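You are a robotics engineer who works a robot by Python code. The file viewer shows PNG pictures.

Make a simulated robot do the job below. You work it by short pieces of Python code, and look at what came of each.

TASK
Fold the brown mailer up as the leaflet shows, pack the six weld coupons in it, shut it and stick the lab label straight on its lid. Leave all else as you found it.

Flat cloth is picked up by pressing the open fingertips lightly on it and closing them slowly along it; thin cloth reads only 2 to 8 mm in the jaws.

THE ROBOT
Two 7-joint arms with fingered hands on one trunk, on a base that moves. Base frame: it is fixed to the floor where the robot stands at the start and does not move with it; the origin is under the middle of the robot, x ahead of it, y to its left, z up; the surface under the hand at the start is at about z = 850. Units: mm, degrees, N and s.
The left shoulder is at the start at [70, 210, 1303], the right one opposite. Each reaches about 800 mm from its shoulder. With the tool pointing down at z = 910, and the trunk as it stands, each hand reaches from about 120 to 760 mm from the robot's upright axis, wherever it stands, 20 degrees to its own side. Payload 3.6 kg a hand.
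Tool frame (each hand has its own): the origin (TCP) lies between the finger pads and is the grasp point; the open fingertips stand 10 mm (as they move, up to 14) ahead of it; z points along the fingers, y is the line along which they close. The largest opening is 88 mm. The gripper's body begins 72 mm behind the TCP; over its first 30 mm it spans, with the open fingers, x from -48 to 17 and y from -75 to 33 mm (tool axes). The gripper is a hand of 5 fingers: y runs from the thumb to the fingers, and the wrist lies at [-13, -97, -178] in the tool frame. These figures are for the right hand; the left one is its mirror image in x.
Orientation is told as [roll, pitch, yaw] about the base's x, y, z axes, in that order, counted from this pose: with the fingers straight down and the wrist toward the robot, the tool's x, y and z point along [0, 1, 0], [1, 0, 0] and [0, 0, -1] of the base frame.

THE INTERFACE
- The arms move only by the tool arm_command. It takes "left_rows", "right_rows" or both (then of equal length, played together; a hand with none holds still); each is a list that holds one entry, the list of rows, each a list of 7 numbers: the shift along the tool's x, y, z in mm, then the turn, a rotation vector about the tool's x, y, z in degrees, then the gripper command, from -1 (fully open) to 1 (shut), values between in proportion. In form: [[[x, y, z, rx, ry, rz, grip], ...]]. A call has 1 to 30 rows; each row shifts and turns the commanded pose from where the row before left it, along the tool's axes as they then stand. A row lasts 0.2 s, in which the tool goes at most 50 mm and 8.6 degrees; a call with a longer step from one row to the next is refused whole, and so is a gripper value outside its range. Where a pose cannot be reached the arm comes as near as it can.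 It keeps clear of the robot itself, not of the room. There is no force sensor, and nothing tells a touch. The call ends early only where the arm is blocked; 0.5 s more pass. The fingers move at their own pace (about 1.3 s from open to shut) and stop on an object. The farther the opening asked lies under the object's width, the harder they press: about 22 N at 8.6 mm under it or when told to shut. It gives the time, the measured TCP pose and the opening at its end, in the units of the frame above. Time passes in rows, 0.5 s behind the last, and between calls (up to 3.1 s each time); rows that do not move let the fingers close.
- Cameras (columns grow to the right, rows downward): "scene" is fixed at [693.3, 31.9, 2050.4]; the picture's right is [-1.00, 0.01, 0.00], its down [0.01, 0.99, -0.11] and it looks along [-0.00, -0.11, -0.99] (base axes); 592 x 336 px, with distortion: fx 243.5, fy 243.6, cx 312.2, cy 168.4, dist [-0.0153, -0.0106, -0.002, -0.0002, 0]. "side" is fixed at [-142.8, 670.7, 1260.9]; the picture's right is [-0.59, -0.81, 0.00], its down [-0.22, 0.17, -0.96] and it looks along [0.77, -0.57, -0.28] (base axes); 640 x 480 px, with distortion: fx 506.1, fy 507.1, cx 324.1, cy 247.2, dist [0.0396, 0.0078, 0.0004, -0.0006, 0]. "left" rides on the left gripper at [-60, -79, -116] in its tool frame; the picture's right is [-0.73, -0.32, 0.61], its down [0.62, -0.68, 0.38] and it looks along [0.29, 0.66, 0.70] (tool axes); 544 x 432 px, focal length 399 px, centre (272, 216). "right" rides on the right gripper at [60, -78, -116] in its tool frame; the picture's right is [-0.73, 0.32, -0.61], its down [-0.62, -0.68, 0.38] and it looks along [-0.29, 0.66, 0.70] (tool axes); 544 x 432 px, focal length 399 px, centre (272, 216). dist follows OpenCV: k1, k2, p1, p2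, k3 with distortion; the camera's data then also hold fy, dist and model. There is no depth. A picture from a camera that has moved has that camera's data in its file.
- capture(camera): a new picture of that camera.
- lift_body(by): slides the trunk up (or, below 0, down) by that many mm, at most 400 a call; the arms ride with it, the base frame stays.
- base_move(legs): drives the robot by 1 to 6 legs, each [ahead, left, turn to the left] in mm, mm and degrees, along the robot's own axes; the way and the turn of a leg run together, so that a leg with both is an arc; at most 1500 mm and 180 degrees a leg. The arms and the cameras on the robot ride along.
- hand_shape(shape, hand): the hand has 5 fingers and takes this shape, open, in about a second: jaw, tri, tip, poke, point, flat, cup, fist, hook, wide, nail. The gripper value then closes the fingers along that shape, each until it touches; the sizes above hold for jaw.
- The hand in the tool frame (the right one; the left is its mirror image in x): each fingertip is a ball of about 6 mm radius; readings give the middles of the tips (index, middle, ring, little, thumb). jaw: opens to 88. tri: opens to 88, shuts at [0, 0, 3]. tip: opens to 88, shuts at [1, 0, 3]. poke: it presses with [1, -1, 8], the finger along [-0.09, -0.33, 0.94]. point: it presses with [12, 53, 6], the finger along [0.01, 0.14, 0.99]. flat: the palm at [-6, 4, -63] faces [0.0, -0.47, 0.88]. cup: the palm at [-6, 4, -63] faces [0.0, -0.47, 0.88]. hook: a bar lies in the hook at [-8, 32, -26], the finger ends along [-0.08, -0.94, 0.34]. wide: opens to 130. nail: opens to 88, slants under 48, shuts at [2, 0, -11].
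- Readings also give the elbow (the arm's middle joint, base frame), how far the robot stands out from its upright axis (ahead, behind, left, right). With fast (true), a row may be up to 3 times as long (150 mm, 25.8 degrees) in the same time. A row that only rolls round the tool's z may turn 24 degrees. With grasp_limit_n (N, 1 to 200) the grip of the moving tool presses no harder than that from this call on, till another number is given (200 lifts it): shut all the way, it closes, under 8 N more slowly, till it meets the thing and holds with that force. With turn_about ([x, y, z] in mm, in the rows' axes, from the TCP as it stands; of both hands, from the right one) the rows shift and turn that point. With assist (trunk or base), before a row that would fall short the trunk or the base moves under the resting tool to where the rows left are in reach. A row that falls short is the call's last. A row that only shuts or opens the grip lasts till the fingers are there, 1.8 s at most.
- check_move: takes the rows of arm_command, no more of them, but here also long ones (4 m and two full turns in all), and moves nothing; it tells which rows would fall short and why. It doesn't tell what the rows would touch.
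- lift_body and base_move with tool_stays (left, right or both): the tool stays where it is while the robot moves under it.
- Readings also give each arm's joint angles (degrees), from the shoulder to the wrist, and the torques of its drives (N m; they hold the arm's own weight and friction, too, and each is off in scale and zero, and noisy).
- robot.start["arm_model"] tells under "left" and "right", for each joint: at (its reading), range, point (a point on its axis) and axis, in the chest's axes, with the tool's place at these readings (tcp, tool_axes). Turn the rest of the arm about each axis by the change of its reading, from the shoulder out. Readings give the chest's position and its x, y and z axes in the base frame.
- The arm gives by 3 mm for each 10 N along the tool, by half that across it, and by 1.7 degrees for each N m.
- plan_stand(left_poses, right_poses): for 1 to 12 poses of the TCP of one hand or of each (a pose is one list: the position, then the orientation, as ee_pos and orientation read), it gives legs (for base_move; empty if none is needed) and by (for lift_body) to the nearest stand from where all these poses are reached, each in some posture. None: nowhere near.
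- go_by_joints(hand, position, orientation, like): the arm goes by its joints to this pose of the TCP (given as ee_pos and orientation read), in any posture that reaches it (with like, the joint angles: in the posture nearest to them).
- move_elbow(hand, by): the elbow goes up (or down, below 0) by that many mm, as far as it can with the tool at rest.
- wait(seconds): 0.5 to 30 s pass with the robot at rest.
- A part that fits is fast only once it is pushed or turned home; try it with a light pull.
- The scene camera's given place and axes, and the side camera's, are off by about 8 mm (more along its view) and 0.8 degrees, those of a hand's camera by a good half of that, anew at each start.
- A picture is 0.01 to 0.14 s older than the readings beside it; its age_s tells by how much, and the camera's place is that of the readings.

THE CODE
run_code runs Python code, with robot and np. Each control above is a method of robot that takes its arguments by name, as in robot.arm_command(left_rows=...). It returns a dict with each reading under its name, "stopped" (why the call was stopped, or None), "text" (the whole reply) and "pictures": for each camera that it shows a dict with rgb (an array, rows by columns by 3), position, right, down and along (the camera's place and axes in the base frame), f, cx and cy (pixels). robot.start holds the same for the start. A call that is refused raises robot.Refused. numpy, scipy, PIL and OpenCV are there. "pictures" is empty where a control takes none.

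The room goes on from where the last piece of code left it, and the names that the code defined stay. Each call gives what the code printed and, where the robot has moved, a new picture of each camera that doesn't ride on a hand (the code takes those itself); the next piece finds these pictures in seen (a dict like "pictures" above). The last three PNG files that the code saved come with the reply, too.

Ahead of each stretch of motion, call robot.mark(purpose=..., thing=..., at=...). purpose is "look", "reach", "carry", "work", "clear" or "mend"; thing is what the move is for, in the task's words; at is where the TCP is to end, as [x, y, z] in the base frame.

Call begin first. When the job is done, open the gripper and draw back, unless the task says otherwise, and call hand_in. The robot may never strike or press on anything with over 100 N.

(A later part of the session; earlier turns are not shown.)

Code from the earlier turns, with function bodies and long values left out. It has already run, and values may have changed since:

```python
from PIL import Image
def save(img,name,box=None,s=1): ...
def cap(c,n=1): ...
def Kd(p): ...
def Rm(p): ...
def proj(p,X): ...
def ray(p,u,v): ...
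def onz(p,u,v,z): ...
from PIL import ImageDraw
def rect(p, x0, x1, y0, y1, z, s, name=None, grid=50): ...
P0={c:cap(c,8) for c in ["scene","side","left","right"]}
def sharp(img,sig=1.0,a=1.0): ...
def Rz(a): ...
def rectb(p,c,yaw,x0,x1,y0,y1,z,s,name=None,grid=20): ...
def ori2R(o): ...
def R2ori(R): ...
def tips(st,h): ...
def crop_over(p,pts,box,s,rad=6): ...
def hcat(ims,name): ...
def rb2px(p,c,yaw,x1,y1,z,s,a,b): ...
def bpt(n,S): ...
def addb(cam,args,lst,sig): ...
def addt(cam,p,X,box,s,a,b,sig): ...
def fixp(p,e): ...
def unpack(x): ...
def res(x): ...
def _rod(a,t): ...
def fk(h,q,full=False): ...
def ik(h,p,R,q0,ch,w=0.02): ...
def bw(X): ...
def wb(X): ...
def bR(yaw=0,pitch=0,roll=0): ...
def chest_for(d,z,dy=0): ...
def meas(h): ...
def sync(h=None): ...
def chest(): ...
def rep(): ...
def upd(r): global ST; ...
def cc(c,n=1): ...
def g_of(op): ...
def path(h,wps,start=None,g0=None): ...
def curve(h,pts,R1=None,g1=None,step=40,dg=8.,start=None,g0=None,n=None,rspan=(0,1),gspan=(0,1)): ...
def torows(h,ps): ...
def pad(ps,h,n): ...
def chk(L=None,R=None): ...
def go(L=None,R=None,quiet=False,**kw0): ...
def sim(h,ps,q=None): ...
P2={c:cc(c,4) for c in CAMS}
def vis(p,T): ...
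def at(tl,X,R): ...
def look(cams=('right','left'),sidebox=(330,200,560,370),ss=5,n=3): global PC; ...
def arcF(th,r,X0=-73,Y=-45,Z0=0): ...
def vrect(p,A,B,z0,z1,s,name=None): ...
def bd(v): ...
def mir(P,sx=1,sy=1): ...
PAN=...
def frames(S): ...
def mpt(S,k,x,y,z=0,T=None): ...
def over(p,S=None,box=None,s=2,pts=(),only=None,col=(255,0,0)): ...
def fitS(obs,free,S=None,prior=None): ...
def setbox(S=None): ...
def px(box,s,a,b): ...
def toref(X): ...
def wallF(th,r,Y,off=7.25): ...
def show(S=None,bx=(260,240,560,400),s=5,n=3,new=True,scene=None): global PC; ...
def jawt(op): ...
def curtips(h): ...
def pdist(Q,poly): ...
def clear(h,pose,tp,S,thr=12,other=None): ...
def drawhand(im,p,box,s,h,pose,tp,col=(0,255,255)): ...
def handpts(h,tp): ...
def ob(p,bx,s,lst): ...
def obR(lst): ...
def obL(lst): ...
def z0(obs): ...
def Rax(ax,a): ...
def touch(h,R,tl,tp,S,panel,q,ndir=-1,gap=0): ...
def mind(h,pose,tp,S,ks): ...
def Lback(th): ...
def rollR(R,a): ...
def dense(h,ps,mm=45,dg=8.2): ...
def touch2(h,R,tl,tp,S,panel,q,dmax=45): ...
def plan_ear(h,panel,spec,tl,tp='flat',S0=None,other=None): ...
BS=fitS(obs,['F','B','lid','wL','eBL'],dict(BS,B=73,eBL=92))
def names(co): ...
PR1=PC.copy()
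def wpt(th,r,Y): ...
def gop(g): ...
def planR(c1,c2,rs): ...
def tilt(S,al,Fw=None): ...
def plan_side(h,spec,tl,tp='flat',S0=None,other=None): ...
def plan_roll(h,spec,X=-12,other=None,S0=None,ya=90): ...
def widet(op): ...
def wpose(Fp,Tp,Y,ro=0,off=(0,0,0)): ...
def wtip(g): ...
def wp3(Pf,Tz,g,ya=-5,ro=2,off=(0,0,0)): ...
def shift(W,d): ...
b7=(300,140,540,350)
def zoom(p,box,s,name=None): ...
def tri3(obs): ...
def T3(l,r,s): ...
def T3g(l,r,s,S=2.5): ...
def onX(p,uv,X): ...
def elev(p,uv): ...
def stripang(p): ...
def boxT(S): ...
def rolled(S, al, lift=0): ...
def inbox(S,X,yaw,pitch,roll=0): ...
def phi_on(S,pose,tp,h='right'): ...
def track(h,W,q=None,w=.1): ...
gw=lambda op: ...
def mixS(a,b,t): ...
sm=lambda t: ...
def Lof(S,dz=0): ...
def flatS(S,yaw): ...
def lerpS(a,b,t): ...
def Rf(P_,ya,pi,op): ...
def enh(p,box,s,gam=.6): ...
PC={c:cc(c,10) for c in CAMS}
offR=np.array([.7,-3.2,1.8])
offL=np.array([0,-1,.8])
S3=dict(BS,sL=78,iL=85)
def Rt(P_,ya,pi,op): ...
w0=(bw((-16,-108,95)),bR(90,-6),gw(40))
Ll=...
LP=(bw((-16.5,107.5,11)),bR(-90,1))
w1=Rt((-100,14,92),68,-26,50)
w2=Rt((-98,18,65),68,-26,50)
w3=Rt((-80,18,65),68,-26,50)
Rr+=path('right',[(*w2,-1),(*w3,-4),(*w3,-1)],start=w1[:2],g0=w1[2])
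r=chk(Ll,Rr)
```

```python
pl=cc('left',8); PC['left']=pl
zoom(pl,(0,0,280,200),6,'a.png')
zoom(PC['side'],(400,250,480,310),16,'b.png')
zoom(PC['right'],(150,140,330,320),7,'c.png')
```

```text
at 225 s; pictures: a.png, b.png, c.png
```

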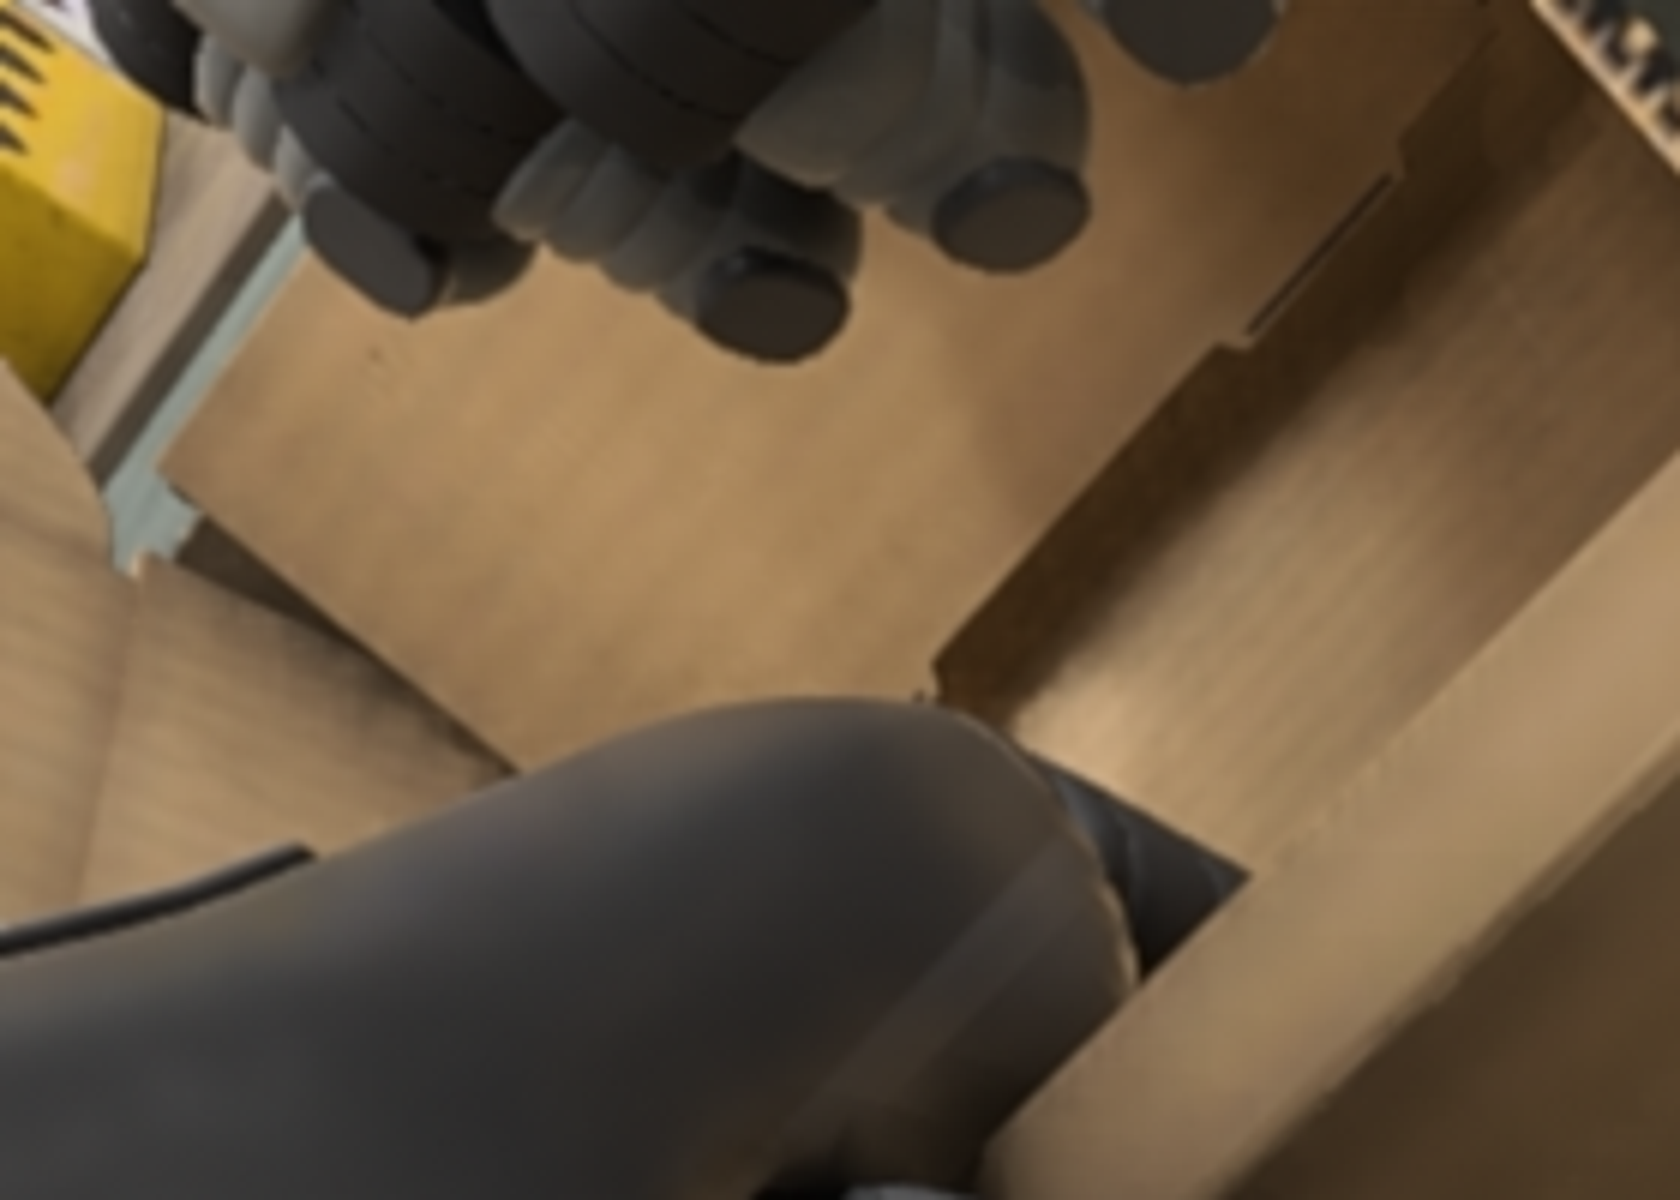

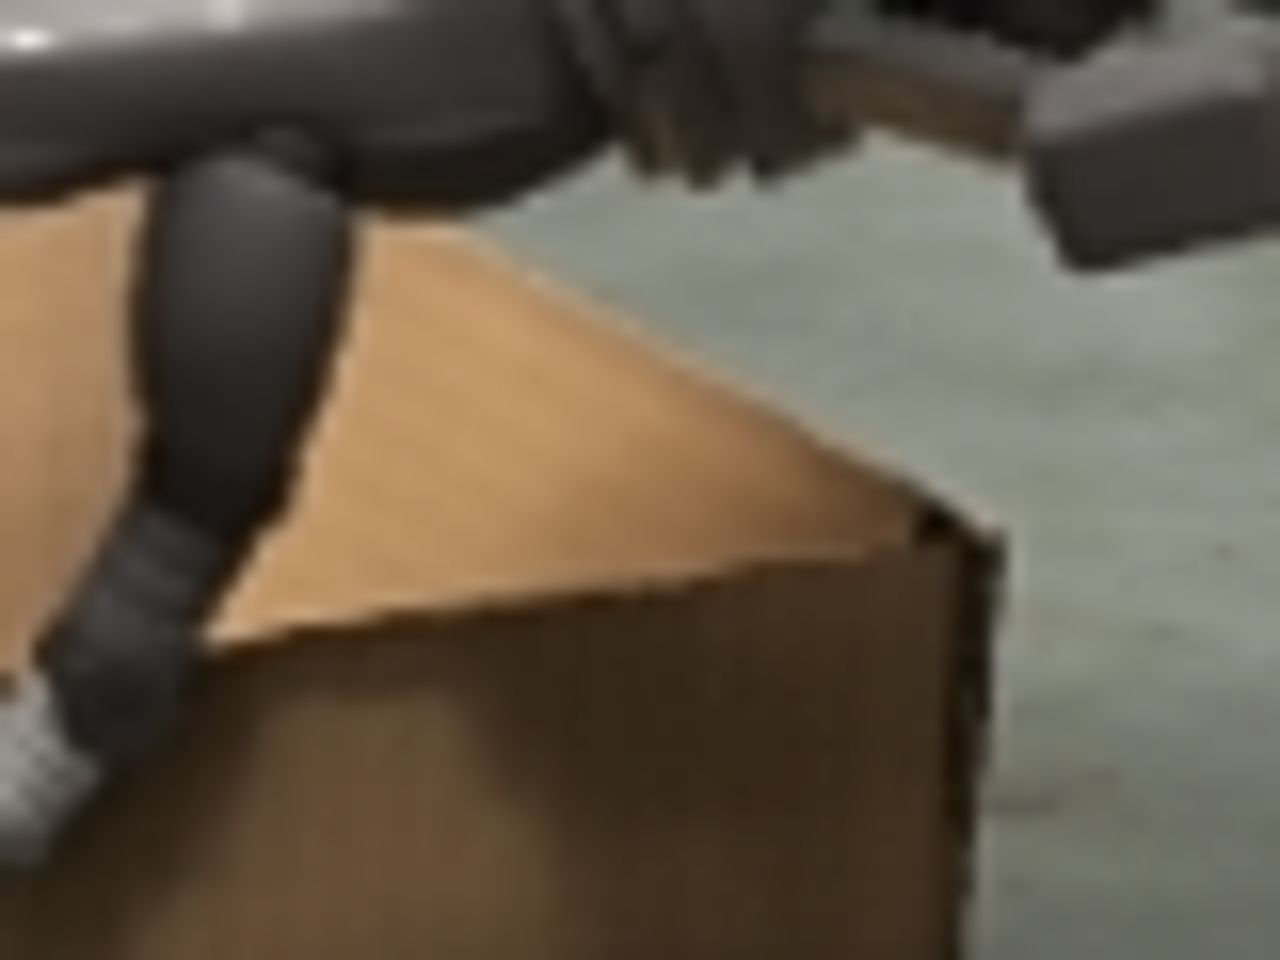

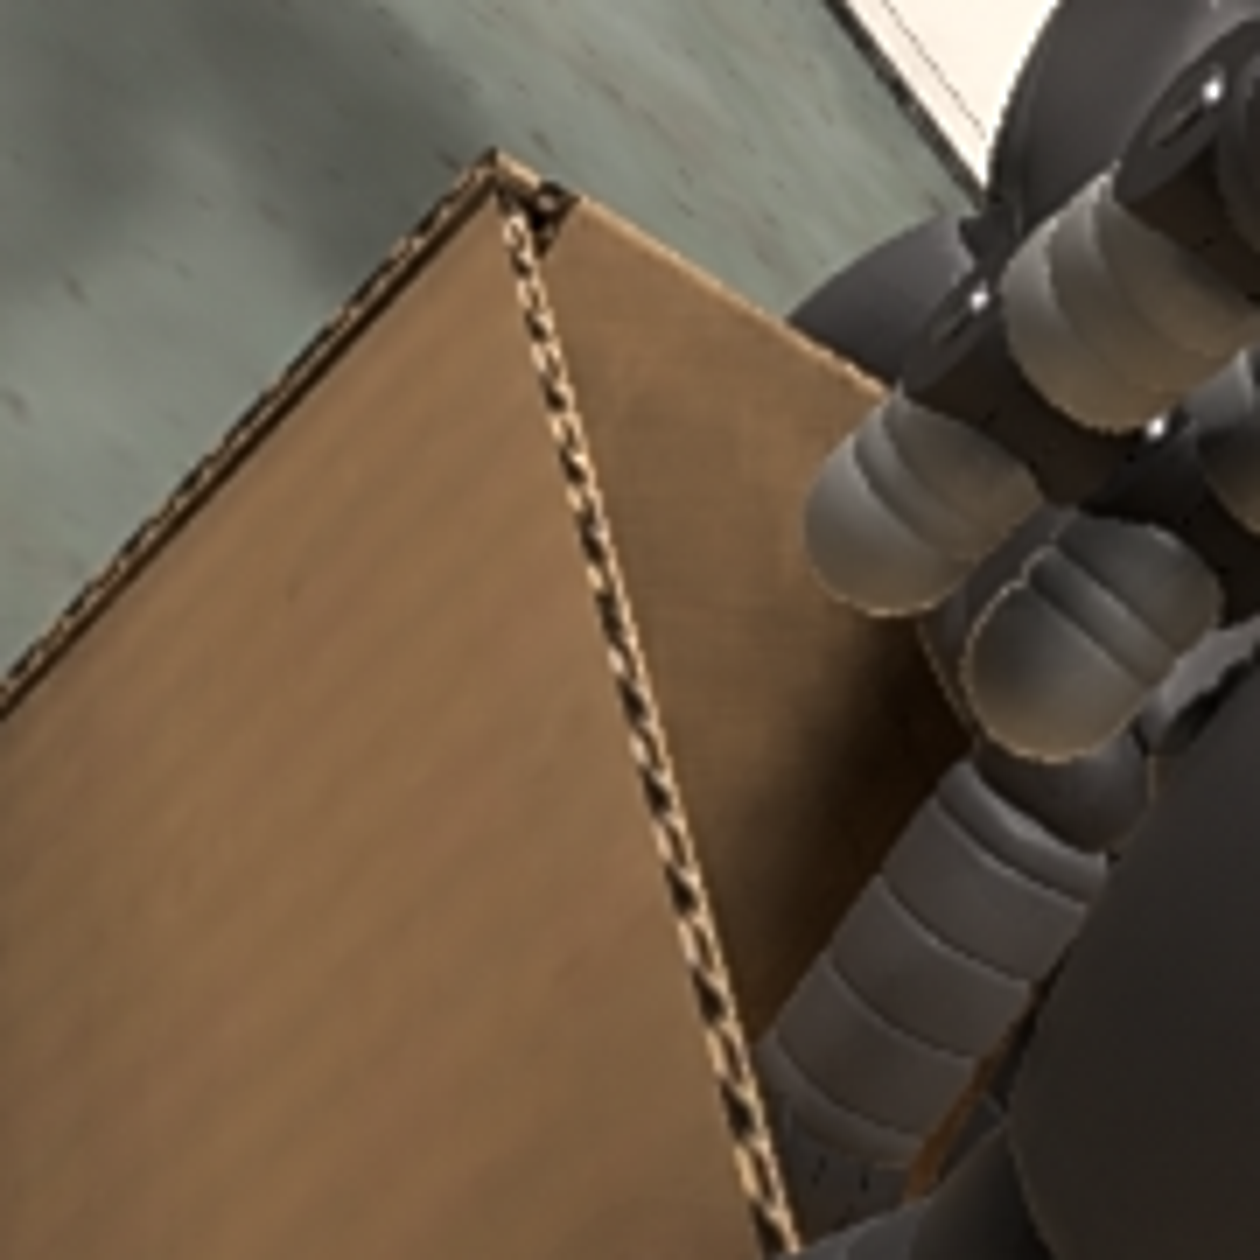

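```python
S=dict(BS); S.update(F=90,B=83.5,sR=55,iR=80,oR=90)
o=ob(pl,(0,0),6,[('iR',(73,-203,-1.25),160,468),('iR',(26,-278.5,-1.25),933,660),('iR',(-26,-278.5,-1.25),1217,343),('iR',(-27,-281.5,-1.25),1247,335),('iR',(-53,-281.5,-1.25),1388,172),('iR',(-54,-278.5,-1.25),1400,135)])
o+=ob(PC['side'],(400,250),16,[('iR',(-73,-203,-1.25),915,490),('oR',(-77,-196,-1.25),1003,535)])
S=fitS(o,['oR','sR','iR'],S)
S2=fitS(o[:6],['sR','iR'],dict(S,oR=90))
S3=fitS(o[:6],['sR','iR'],dict(S,oR=87))
over(pl,S,box=(0,0,280,200),s=6,only=['iR','sR','oR','eBR','B','F','base']).save('a.png')
over(PC['side'],S,box=(400,250,480,310),s=16,only=['iR','sR','oR','F']).save('b.png')
over(PC['scene'],S,box=(315,155,385,190),s=18,only=['iR','sR','oR','F','B']).save('c.png')
```

```text
{'oR': np.float64(85.3), 'sR': np.float64(97.3), 'iR': np.float64(70.6)} res [-2.5  2.9  0.5 -2.2 -0.4 -1.1 -1.2  2.4  0.5  1.7 -3.7  3.3  2.2  1.7  2.2 -1. ]
{'sR': np.float64(82.7), 'iR': np.float64(86.3)} res [-5.4  5.9  0.9 -2.5 -0.2 -1.2 -1.   2.1  0.5  1.5 -3.6  3.3]
{'sR': np.float64(92.6), 'iR': np.float64(75.9)} res [-3.6  4.   0.8 -2.3 -0.2 -1.1 -1.   2.3  0.6  1.7 -3.6  3.4]
at 225 s; pictures: a.png, b.png, c.png
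```

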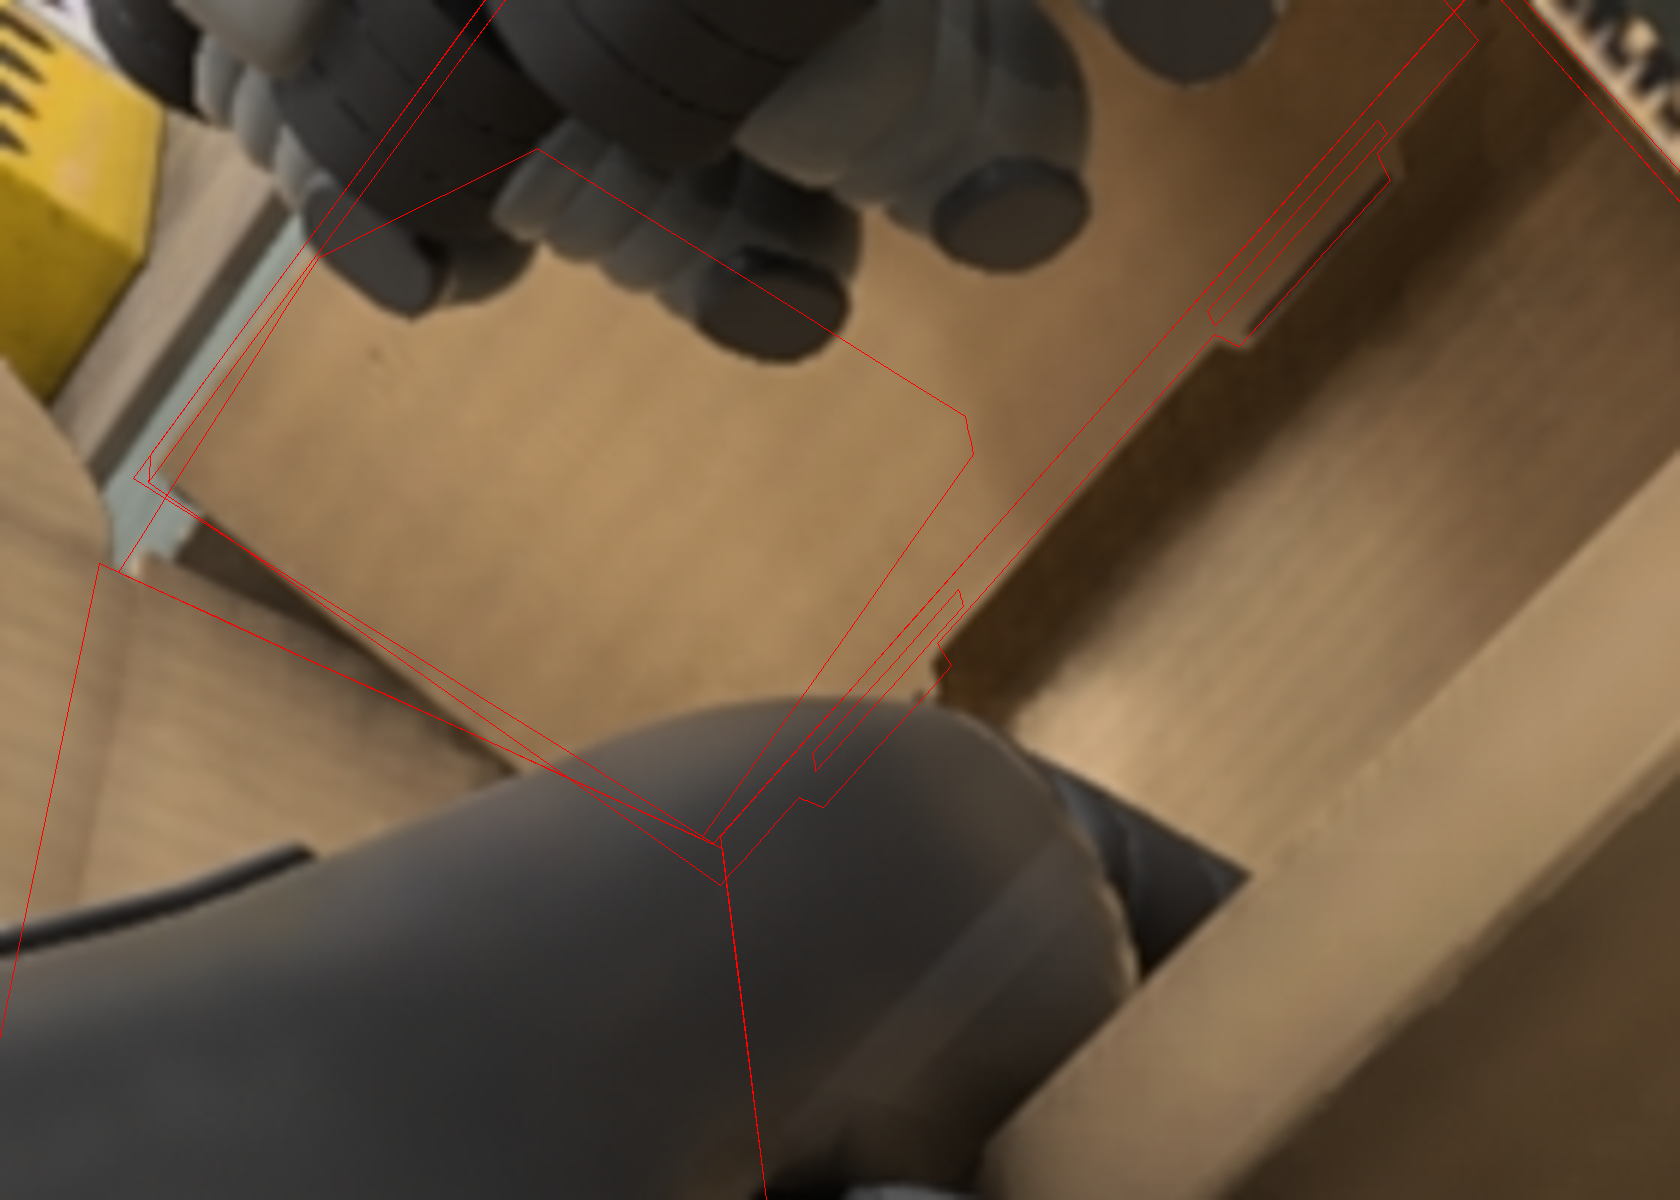

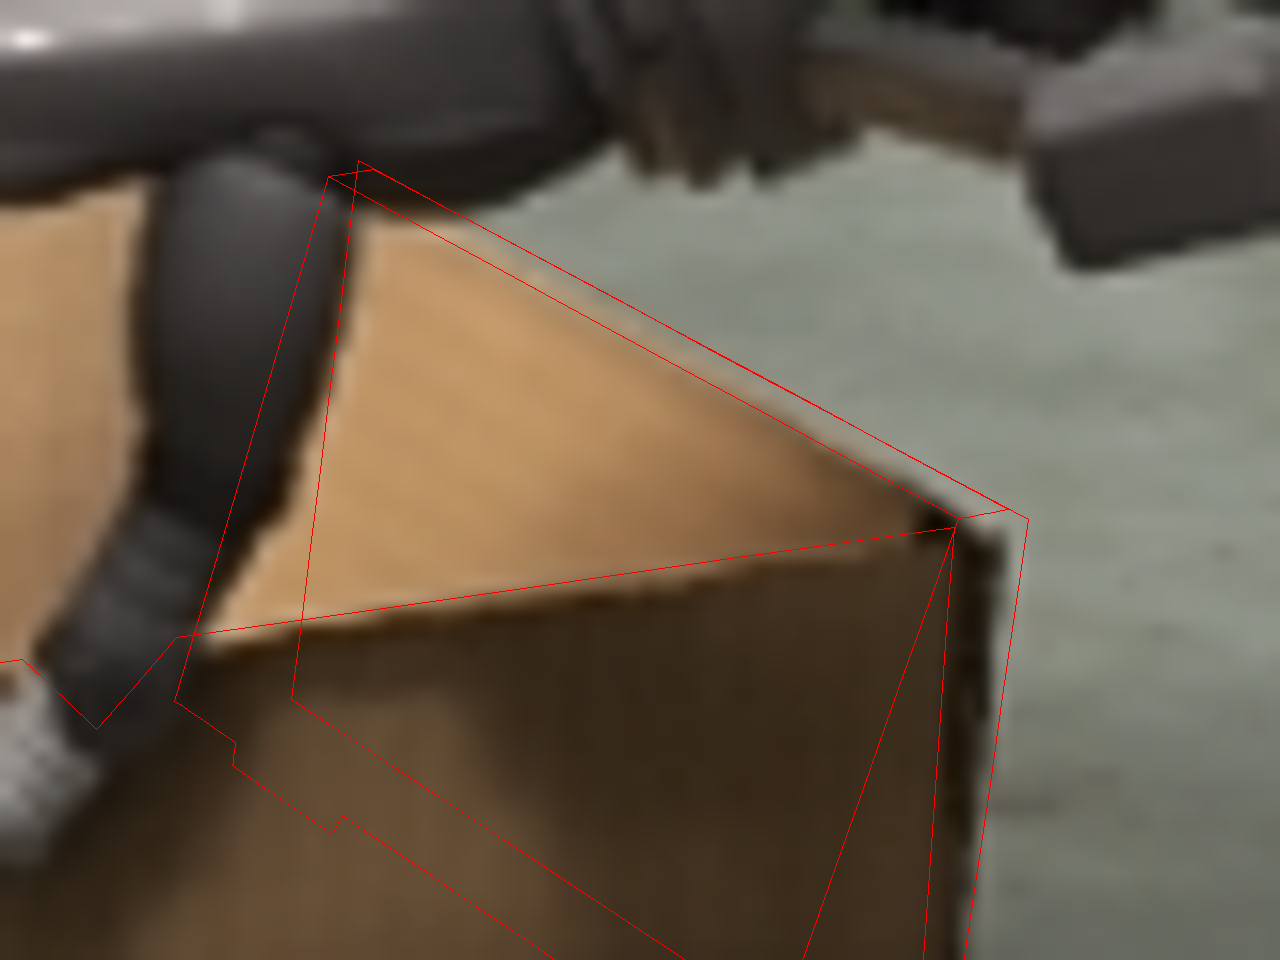

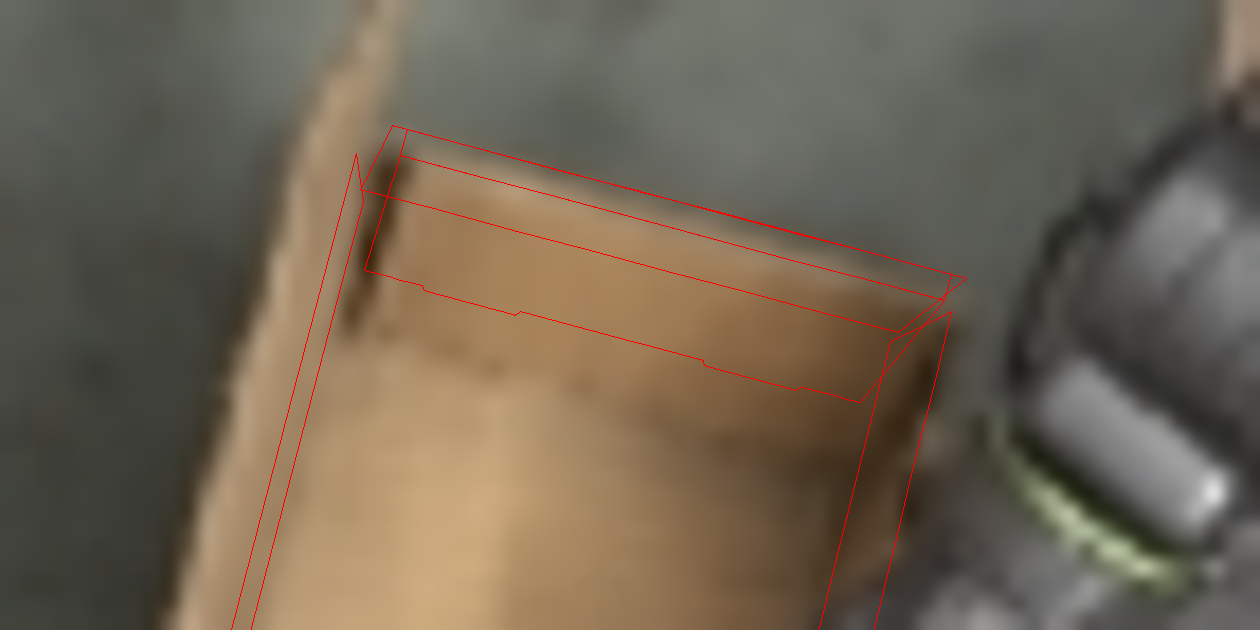

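```python
S=dict(BS); S.update(F=90,B=83.5,sR=60,iR=85,oR=90)
o2=o+ob(PC['scene'],(315,155),18,[('iR',(0,-278.5,-1.25),600,398)])*3
S=fitS(o2,['oR','sR','iR'],S)
for th in (135,140,145,150,155):
  for s_ in (50,70):
    T=dict(S,oR=90,sR=s_,iR=th-s_)
    print(th,s_,np.concatenate([proj(p,mpt(T,k,*q))-uv for p,k,q,uv in o2[:9]]).round(1))
over(pl,S,box=(0,0,280,200),s=6,only=['iR','sR','oR','eBR','B','F','base']).save('a.png')
over(PC['side'],S,box=(400,250,480,310),s=16,only=['iR','sR','oR','F']).save('b.png')
over(PC['scene'],S,box=(315,155,385,190),s=18,only=['iR','sR','oR','F','B']).save('c.png')
```

```text
{'oR': np.float64(85.1), 'sR': np.float64(98.2), 'iR': np.float64(66.5)} res [-2.4  2.7 -0.3 -0.5 -0.6 -0.  -1.5  3.5  0.6  2.4 -3.7  4.   2.3  1.7  2.3 -1.   0.5 -2.5  0.5 -2.5  0.5 -2.5]
135 50 [-11.8   0.8 -23.1   4.2 -17.8  -2.9 -18.4   0.9 -12.8  -4.8 -17.   -3.8   0.4  -0.8  -0.7  -0.7  -0.5   3.4]
135 70 [ -8.6   3.5 -20.2   7.  -14.8   0.2 -15.4   4.   -9.8  -1.5 -14.   -0.5  -0.2   0.3  -0.7  -0.7  -0.6   3.7]
140 50 [-11.6   0.9 -17.9   4.4 -13.6  -1.3 -14.1   2.5  -9.2  -2.2 -13.5  -1.2   0.4  -0.7  -0.7  -0.7  -0.4   2.6]
140 70 [ -8.5   3.6 -15.1   7.1 -10.7   1.7 -11.3   5.6  -6.3   0.9 -10.6   2.   -0.2   0.4  -0.7  -0.7  -0.5   2.8]
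145 50 [-11.5   1.  -13.6   3.8 -10.2  -0.4 -10.8   3.4  -6.5  -0.6 -10.8   0.5   0.4  -0.7  -0.7  -0.7  -0.2   1.6]
145 70 [ -8.4   3.7 -10.8   6.5  -7.4   2.5  -8.    6.3  -3.6   2.6  -7.9   3.7  -0.3   0.4  -0.7  -0.7  -0.3   1.9]
150 50 [-11.4   1.1 -10.    2.7  -7.6  -0.3  -8.2   3.5  -4.5   0.3  -8.8   1.5   0.3  -0.6  -0.7  -0.7  -0.1   0.6]
150 70 [-8.3  3.9 -7.3  5.3 -4.9  2.6 -5.5  6.3 -1.8  3.3 -6.1  4.6 -0.3  0.5 -0.7 -0.7 -0.2  0.9]
155 50 [-11.2   1.3  -7.2   1.   -5.8  -0.8  -6.4   2.8  -3.3   0.4  -7.6   1.7   0.3  -0.6  -0.7  -0.7   0.1  -0.5]
155 70 [-8.1  4.  -4.6  3.5 -3.1  2.  -3.8  5.6 -0.6  3.4 -4.9  4.7 -0.3  0.5 -0.7 -0.7  0.  -0.2]
at 225 s; pictures: a.png, b.png, c.png
```

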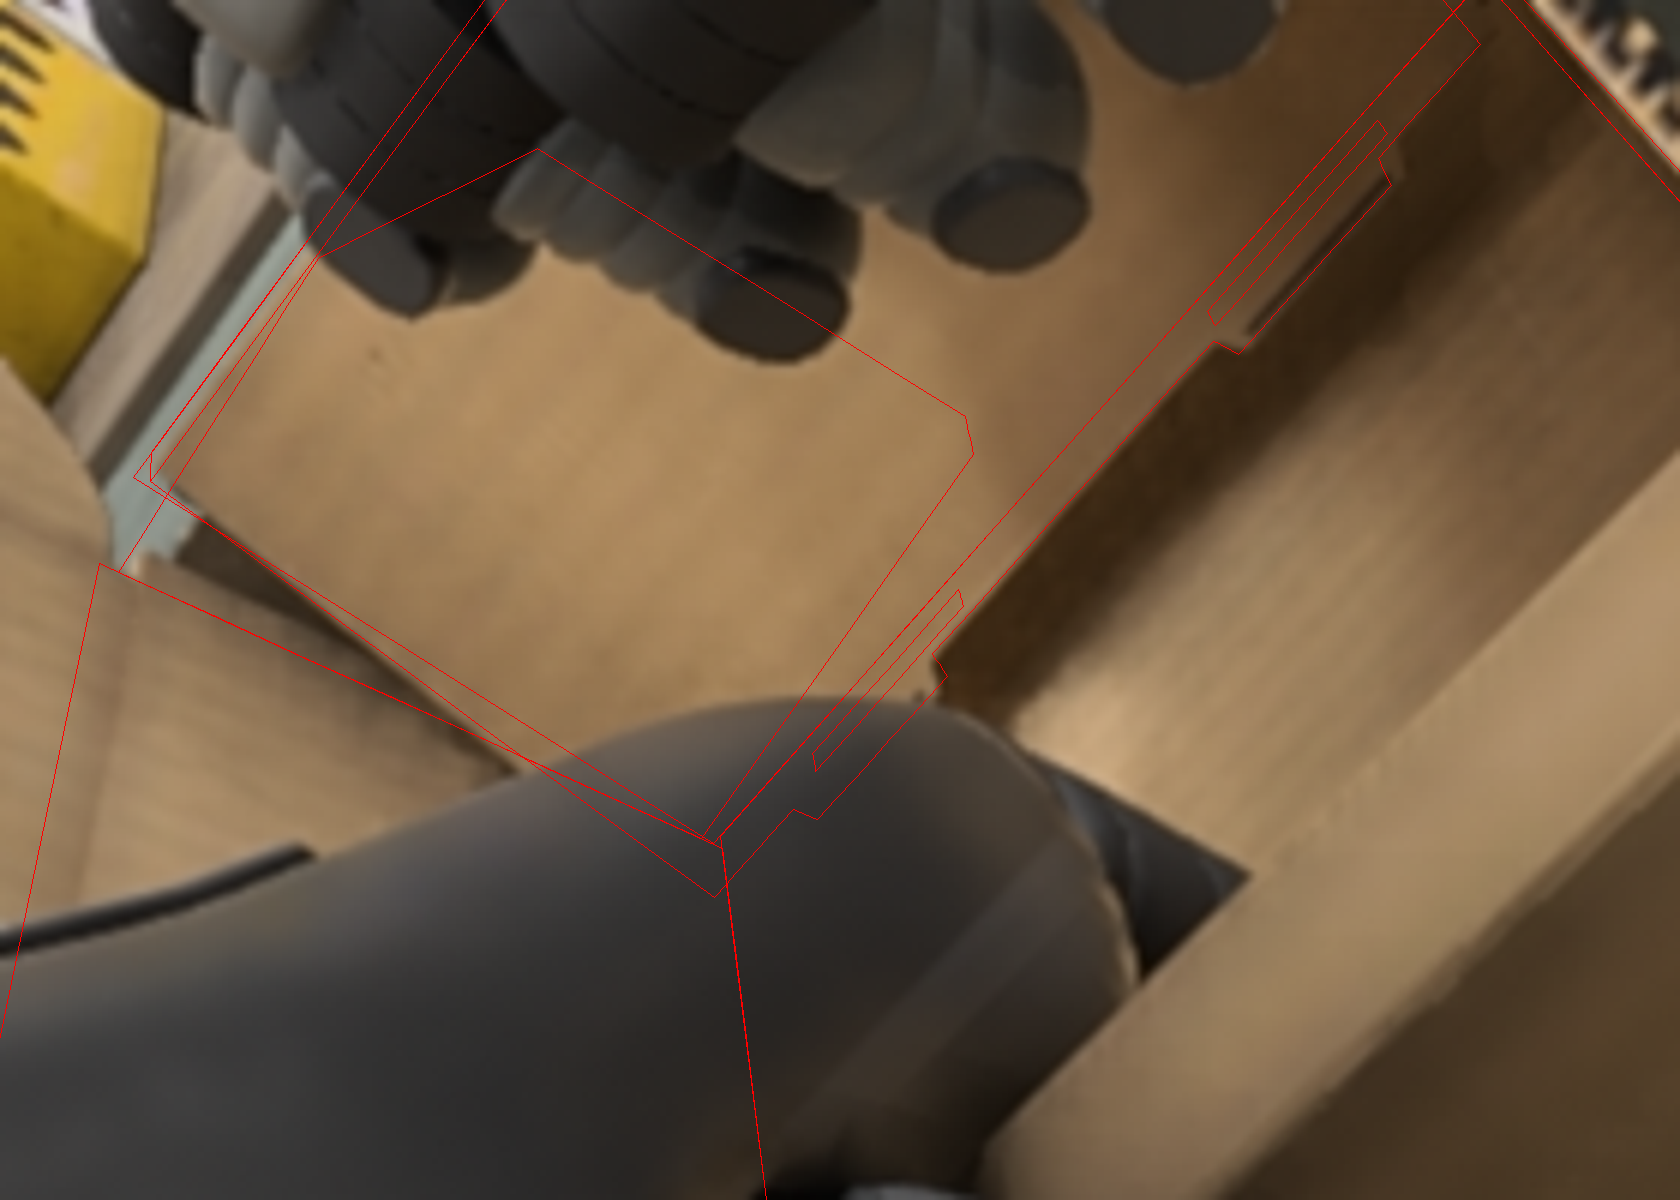

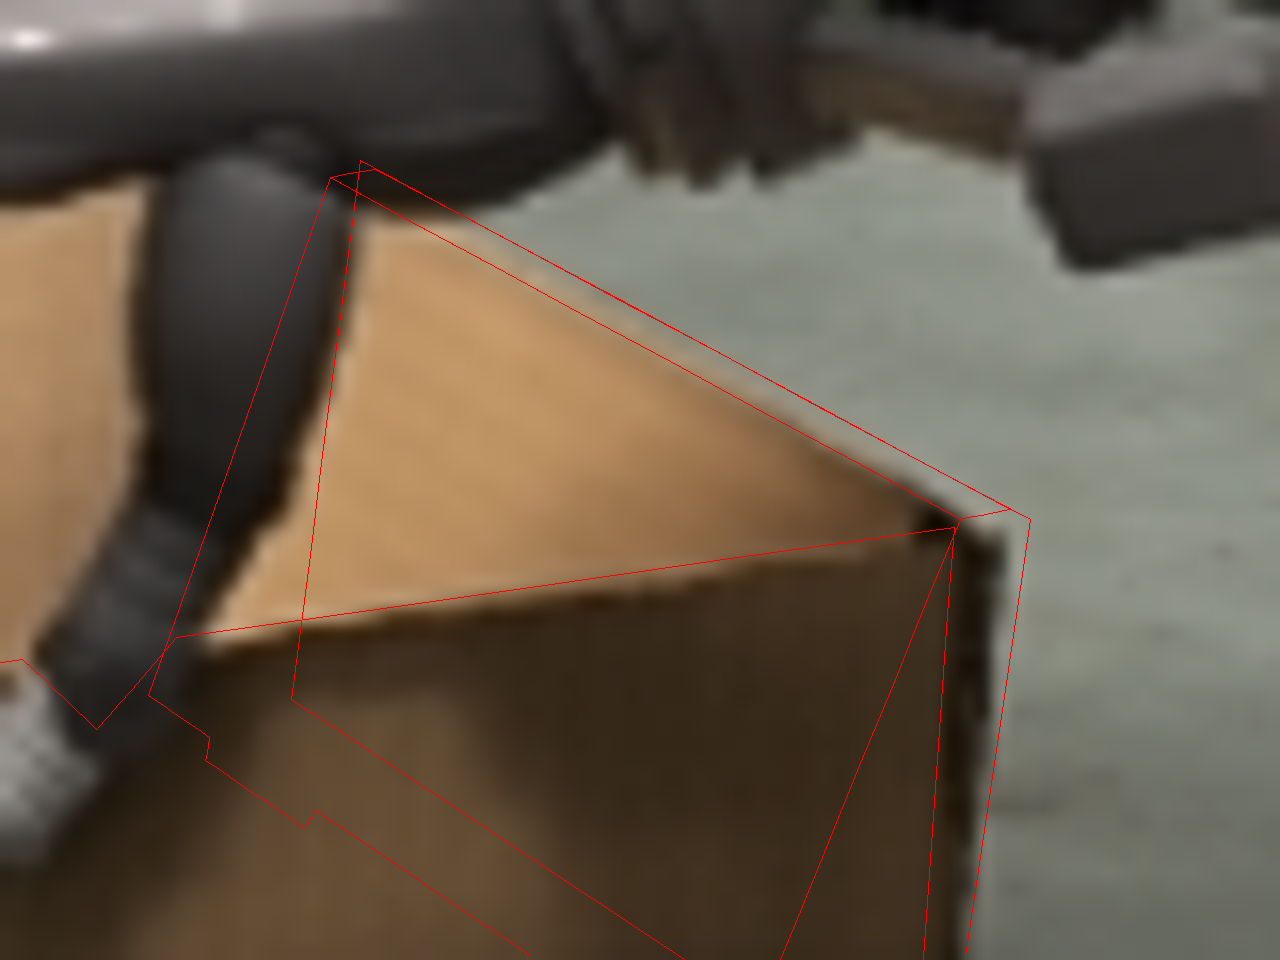

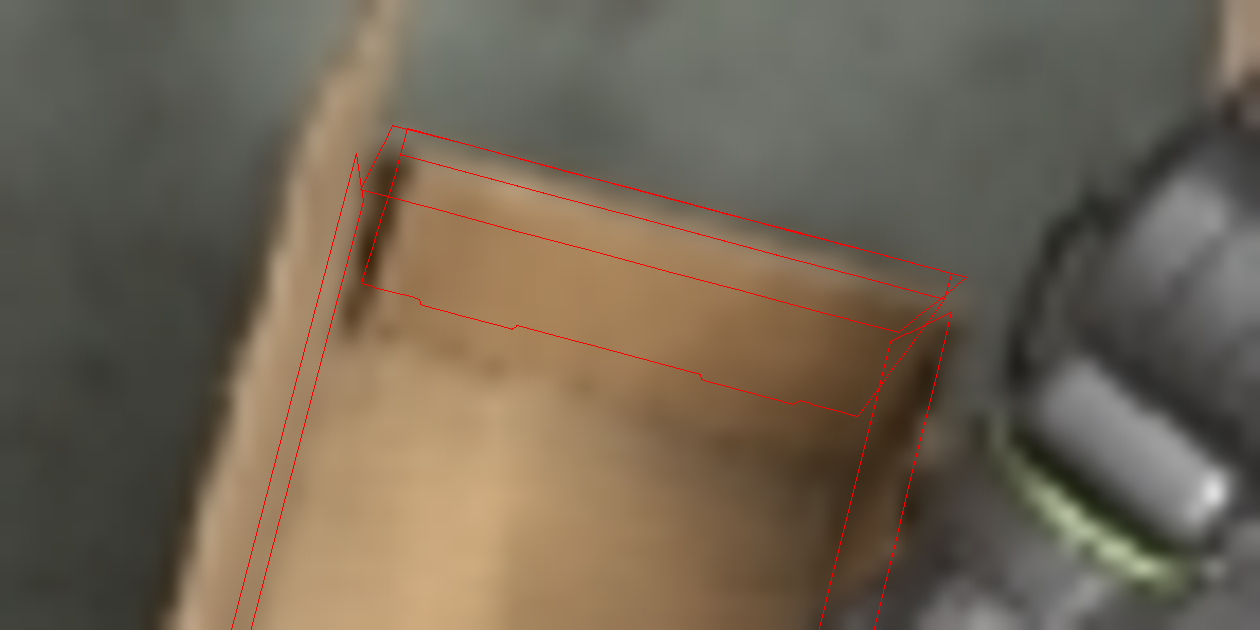

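```python
pl=cc('left',16)
enh(pl,(190,10,250,70),20,.55).save('a.png')
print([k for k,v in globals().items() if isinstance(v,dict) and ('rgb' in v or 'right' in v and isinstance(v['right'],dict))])
```

```text
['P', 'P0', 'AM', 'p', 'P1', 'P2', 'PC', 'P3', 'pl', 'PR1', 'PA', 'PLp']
at 225 s; pictures: a.png
```

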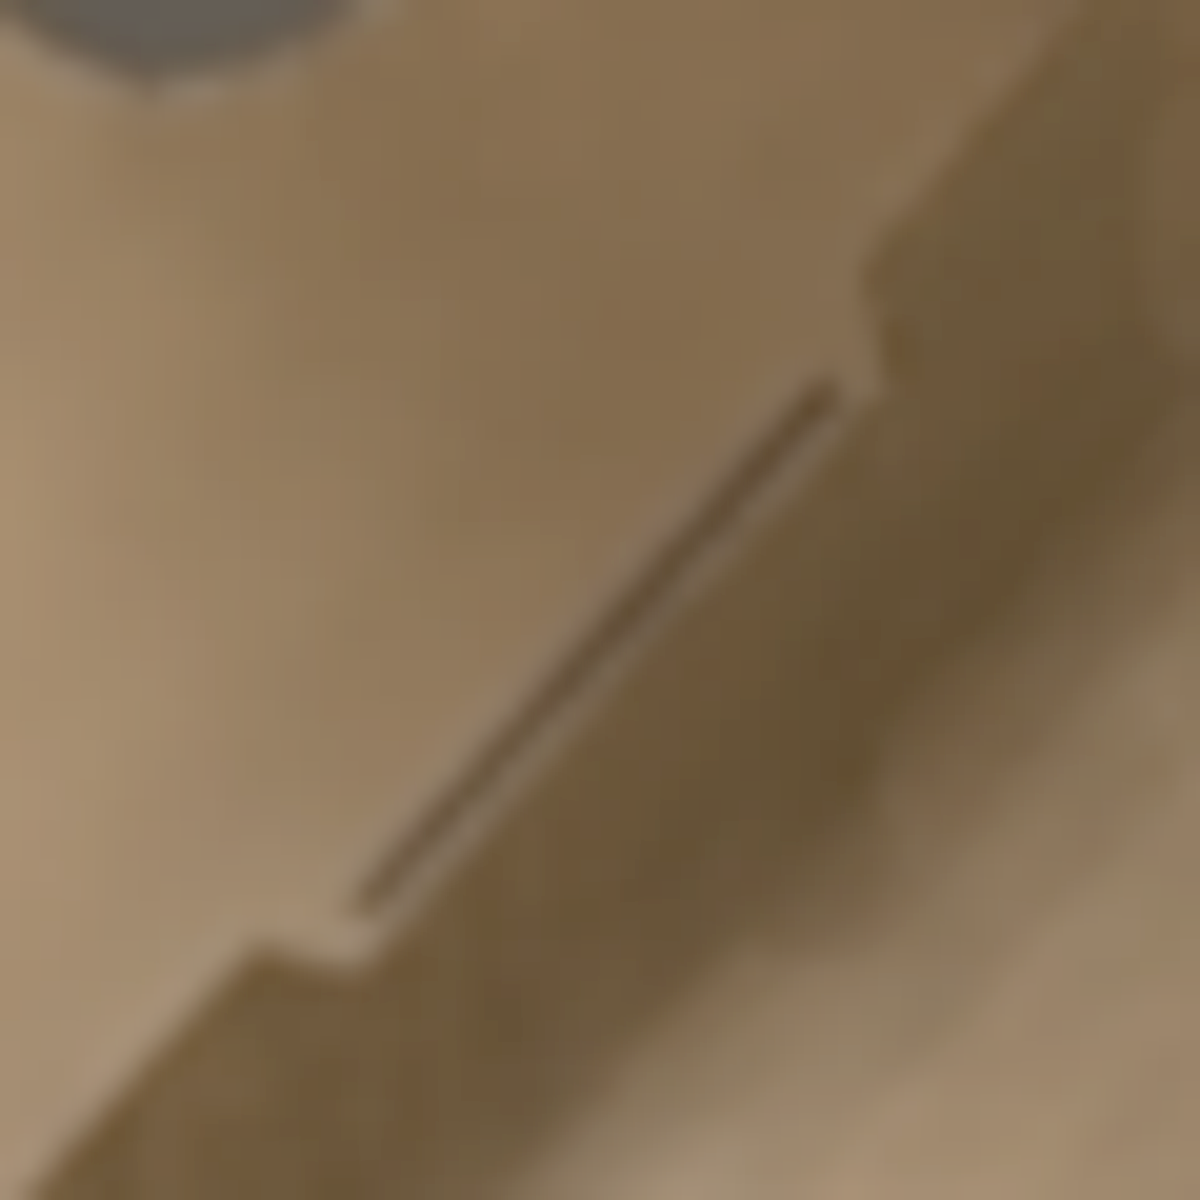

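```python
ims=[]
for nm in ['P','P0','P1','P2','P3','PA','PLp','PR1','p']:
    v=globals()[nm]
    if 'rgb' in v: ims.append((nm,v))
    else:
        for c in ('left','right'):
            if c in v: ims.append((nm+c,v[c]))
print([n for n,_ in ims])
W=Image.new('RGB',(544*4,432*4))
for k,(n,v) in enumerate(ims[:16]):
    im=Image.fromarray(v['rgb']); ImageDraw.Draw(im).text((5,5),n,fill=(255,0,0)); W.paste(im,(544*(k%4),432*(k//4)))
W.save('a.png')
import glob; print(glob.glob('*'))
```

```text
['Pleft', 'Pright', 'P0left', 'P0right', 'P1left', 'P1right', 'P2left', 'P2right', 'P3', 'PAleft', 'PAright', 'PLp', 'PR1left', 'PR1right', 'p']
['now.json', 'a.png', 'c.png', 'printed.txt', 'pics', 'b.png']
at 225 s; pictures: none, as the robot has not moved
```

```python
W.resize((1632,1296)).save('a.png')
import os; print(os.getcwd())
```

```text
/workdir/runs/start0
at 225 s; pictures: a.png
```

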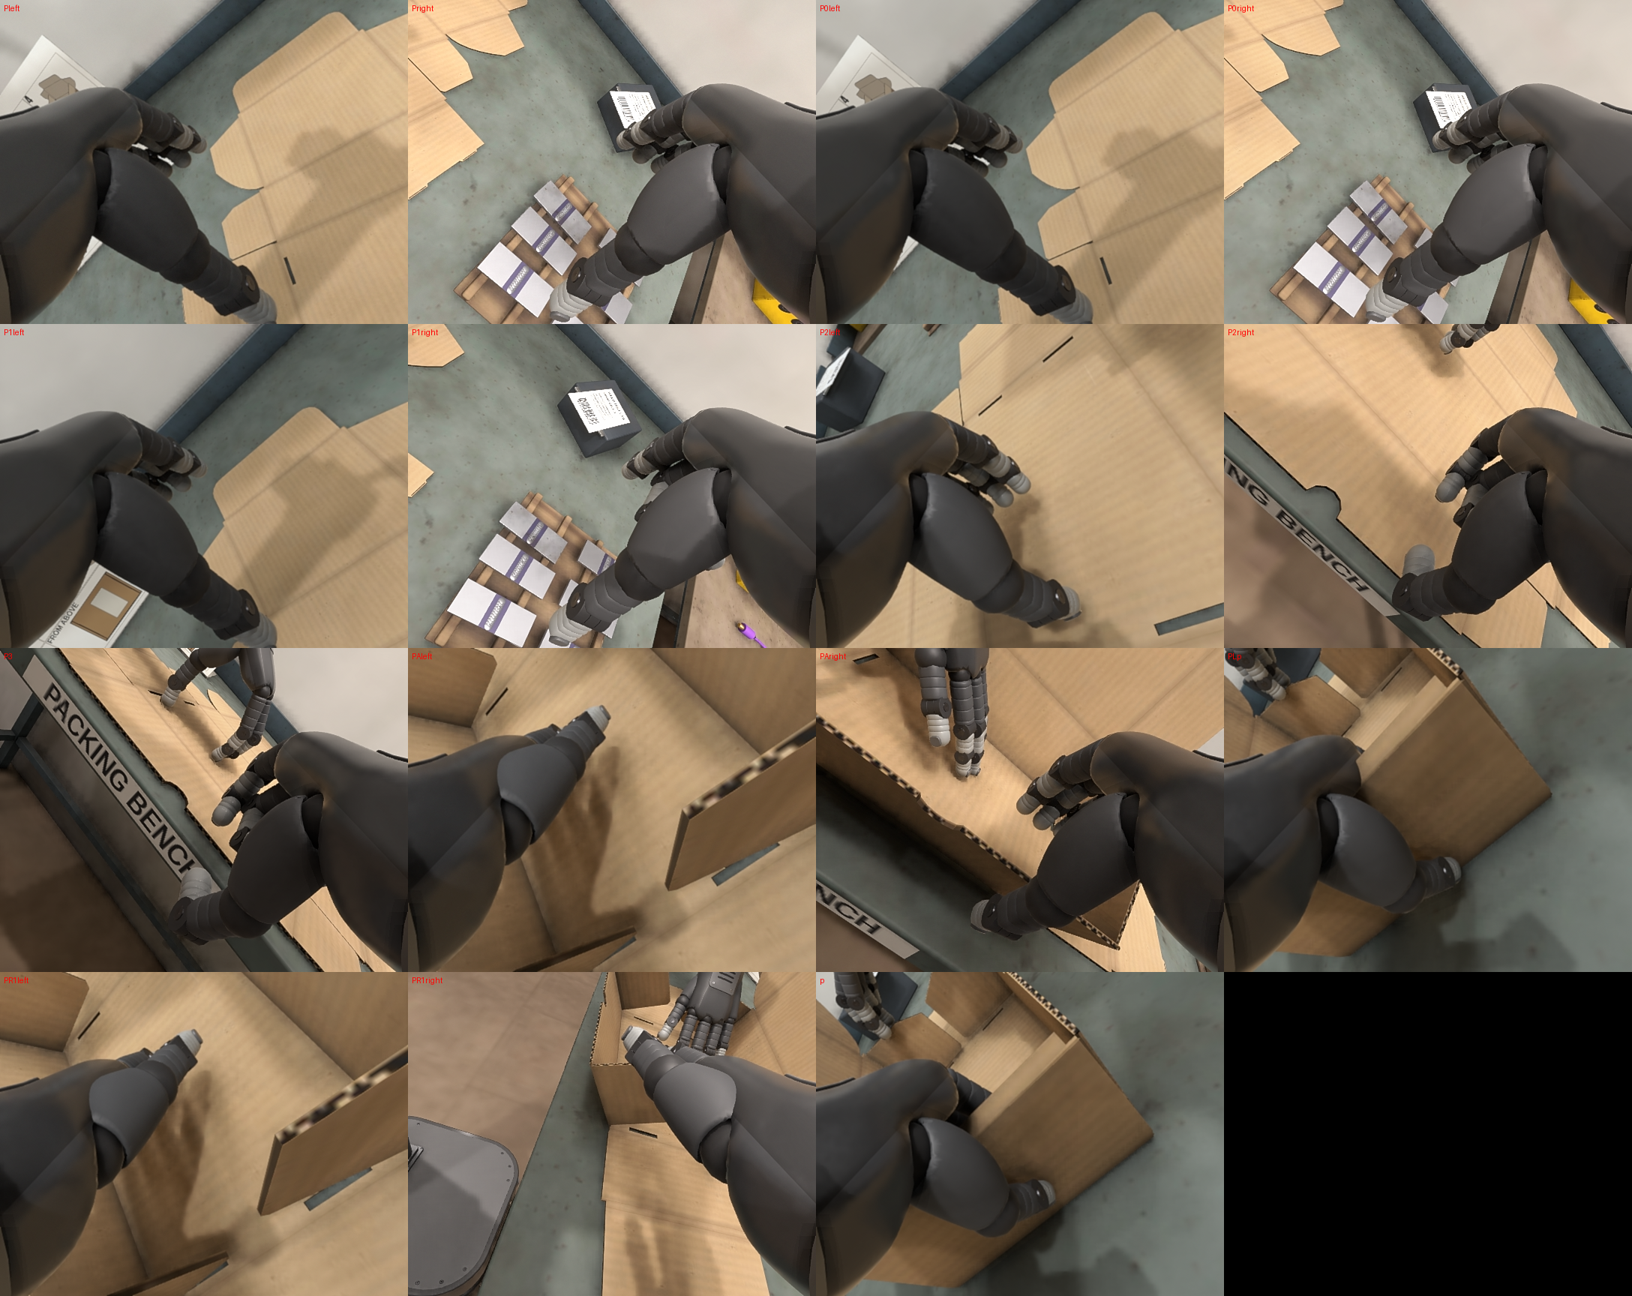

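```python
hcat([enh(P2['left'],(440,360,544,432),8,.8),enh(PR1['left'],(390,245,510,330),7,.8)],'a.png')
hcat([enh(P0['right'],(50,185,110,235),14,1.5),enh(PR1['right'],(285,195,345,235),14,1.)],'b.png')
enh(pl,(140,50,360,230),6,.7).save('c.png')
```

```text
at 225 s; pictures: a.png, b.png, c.png
```

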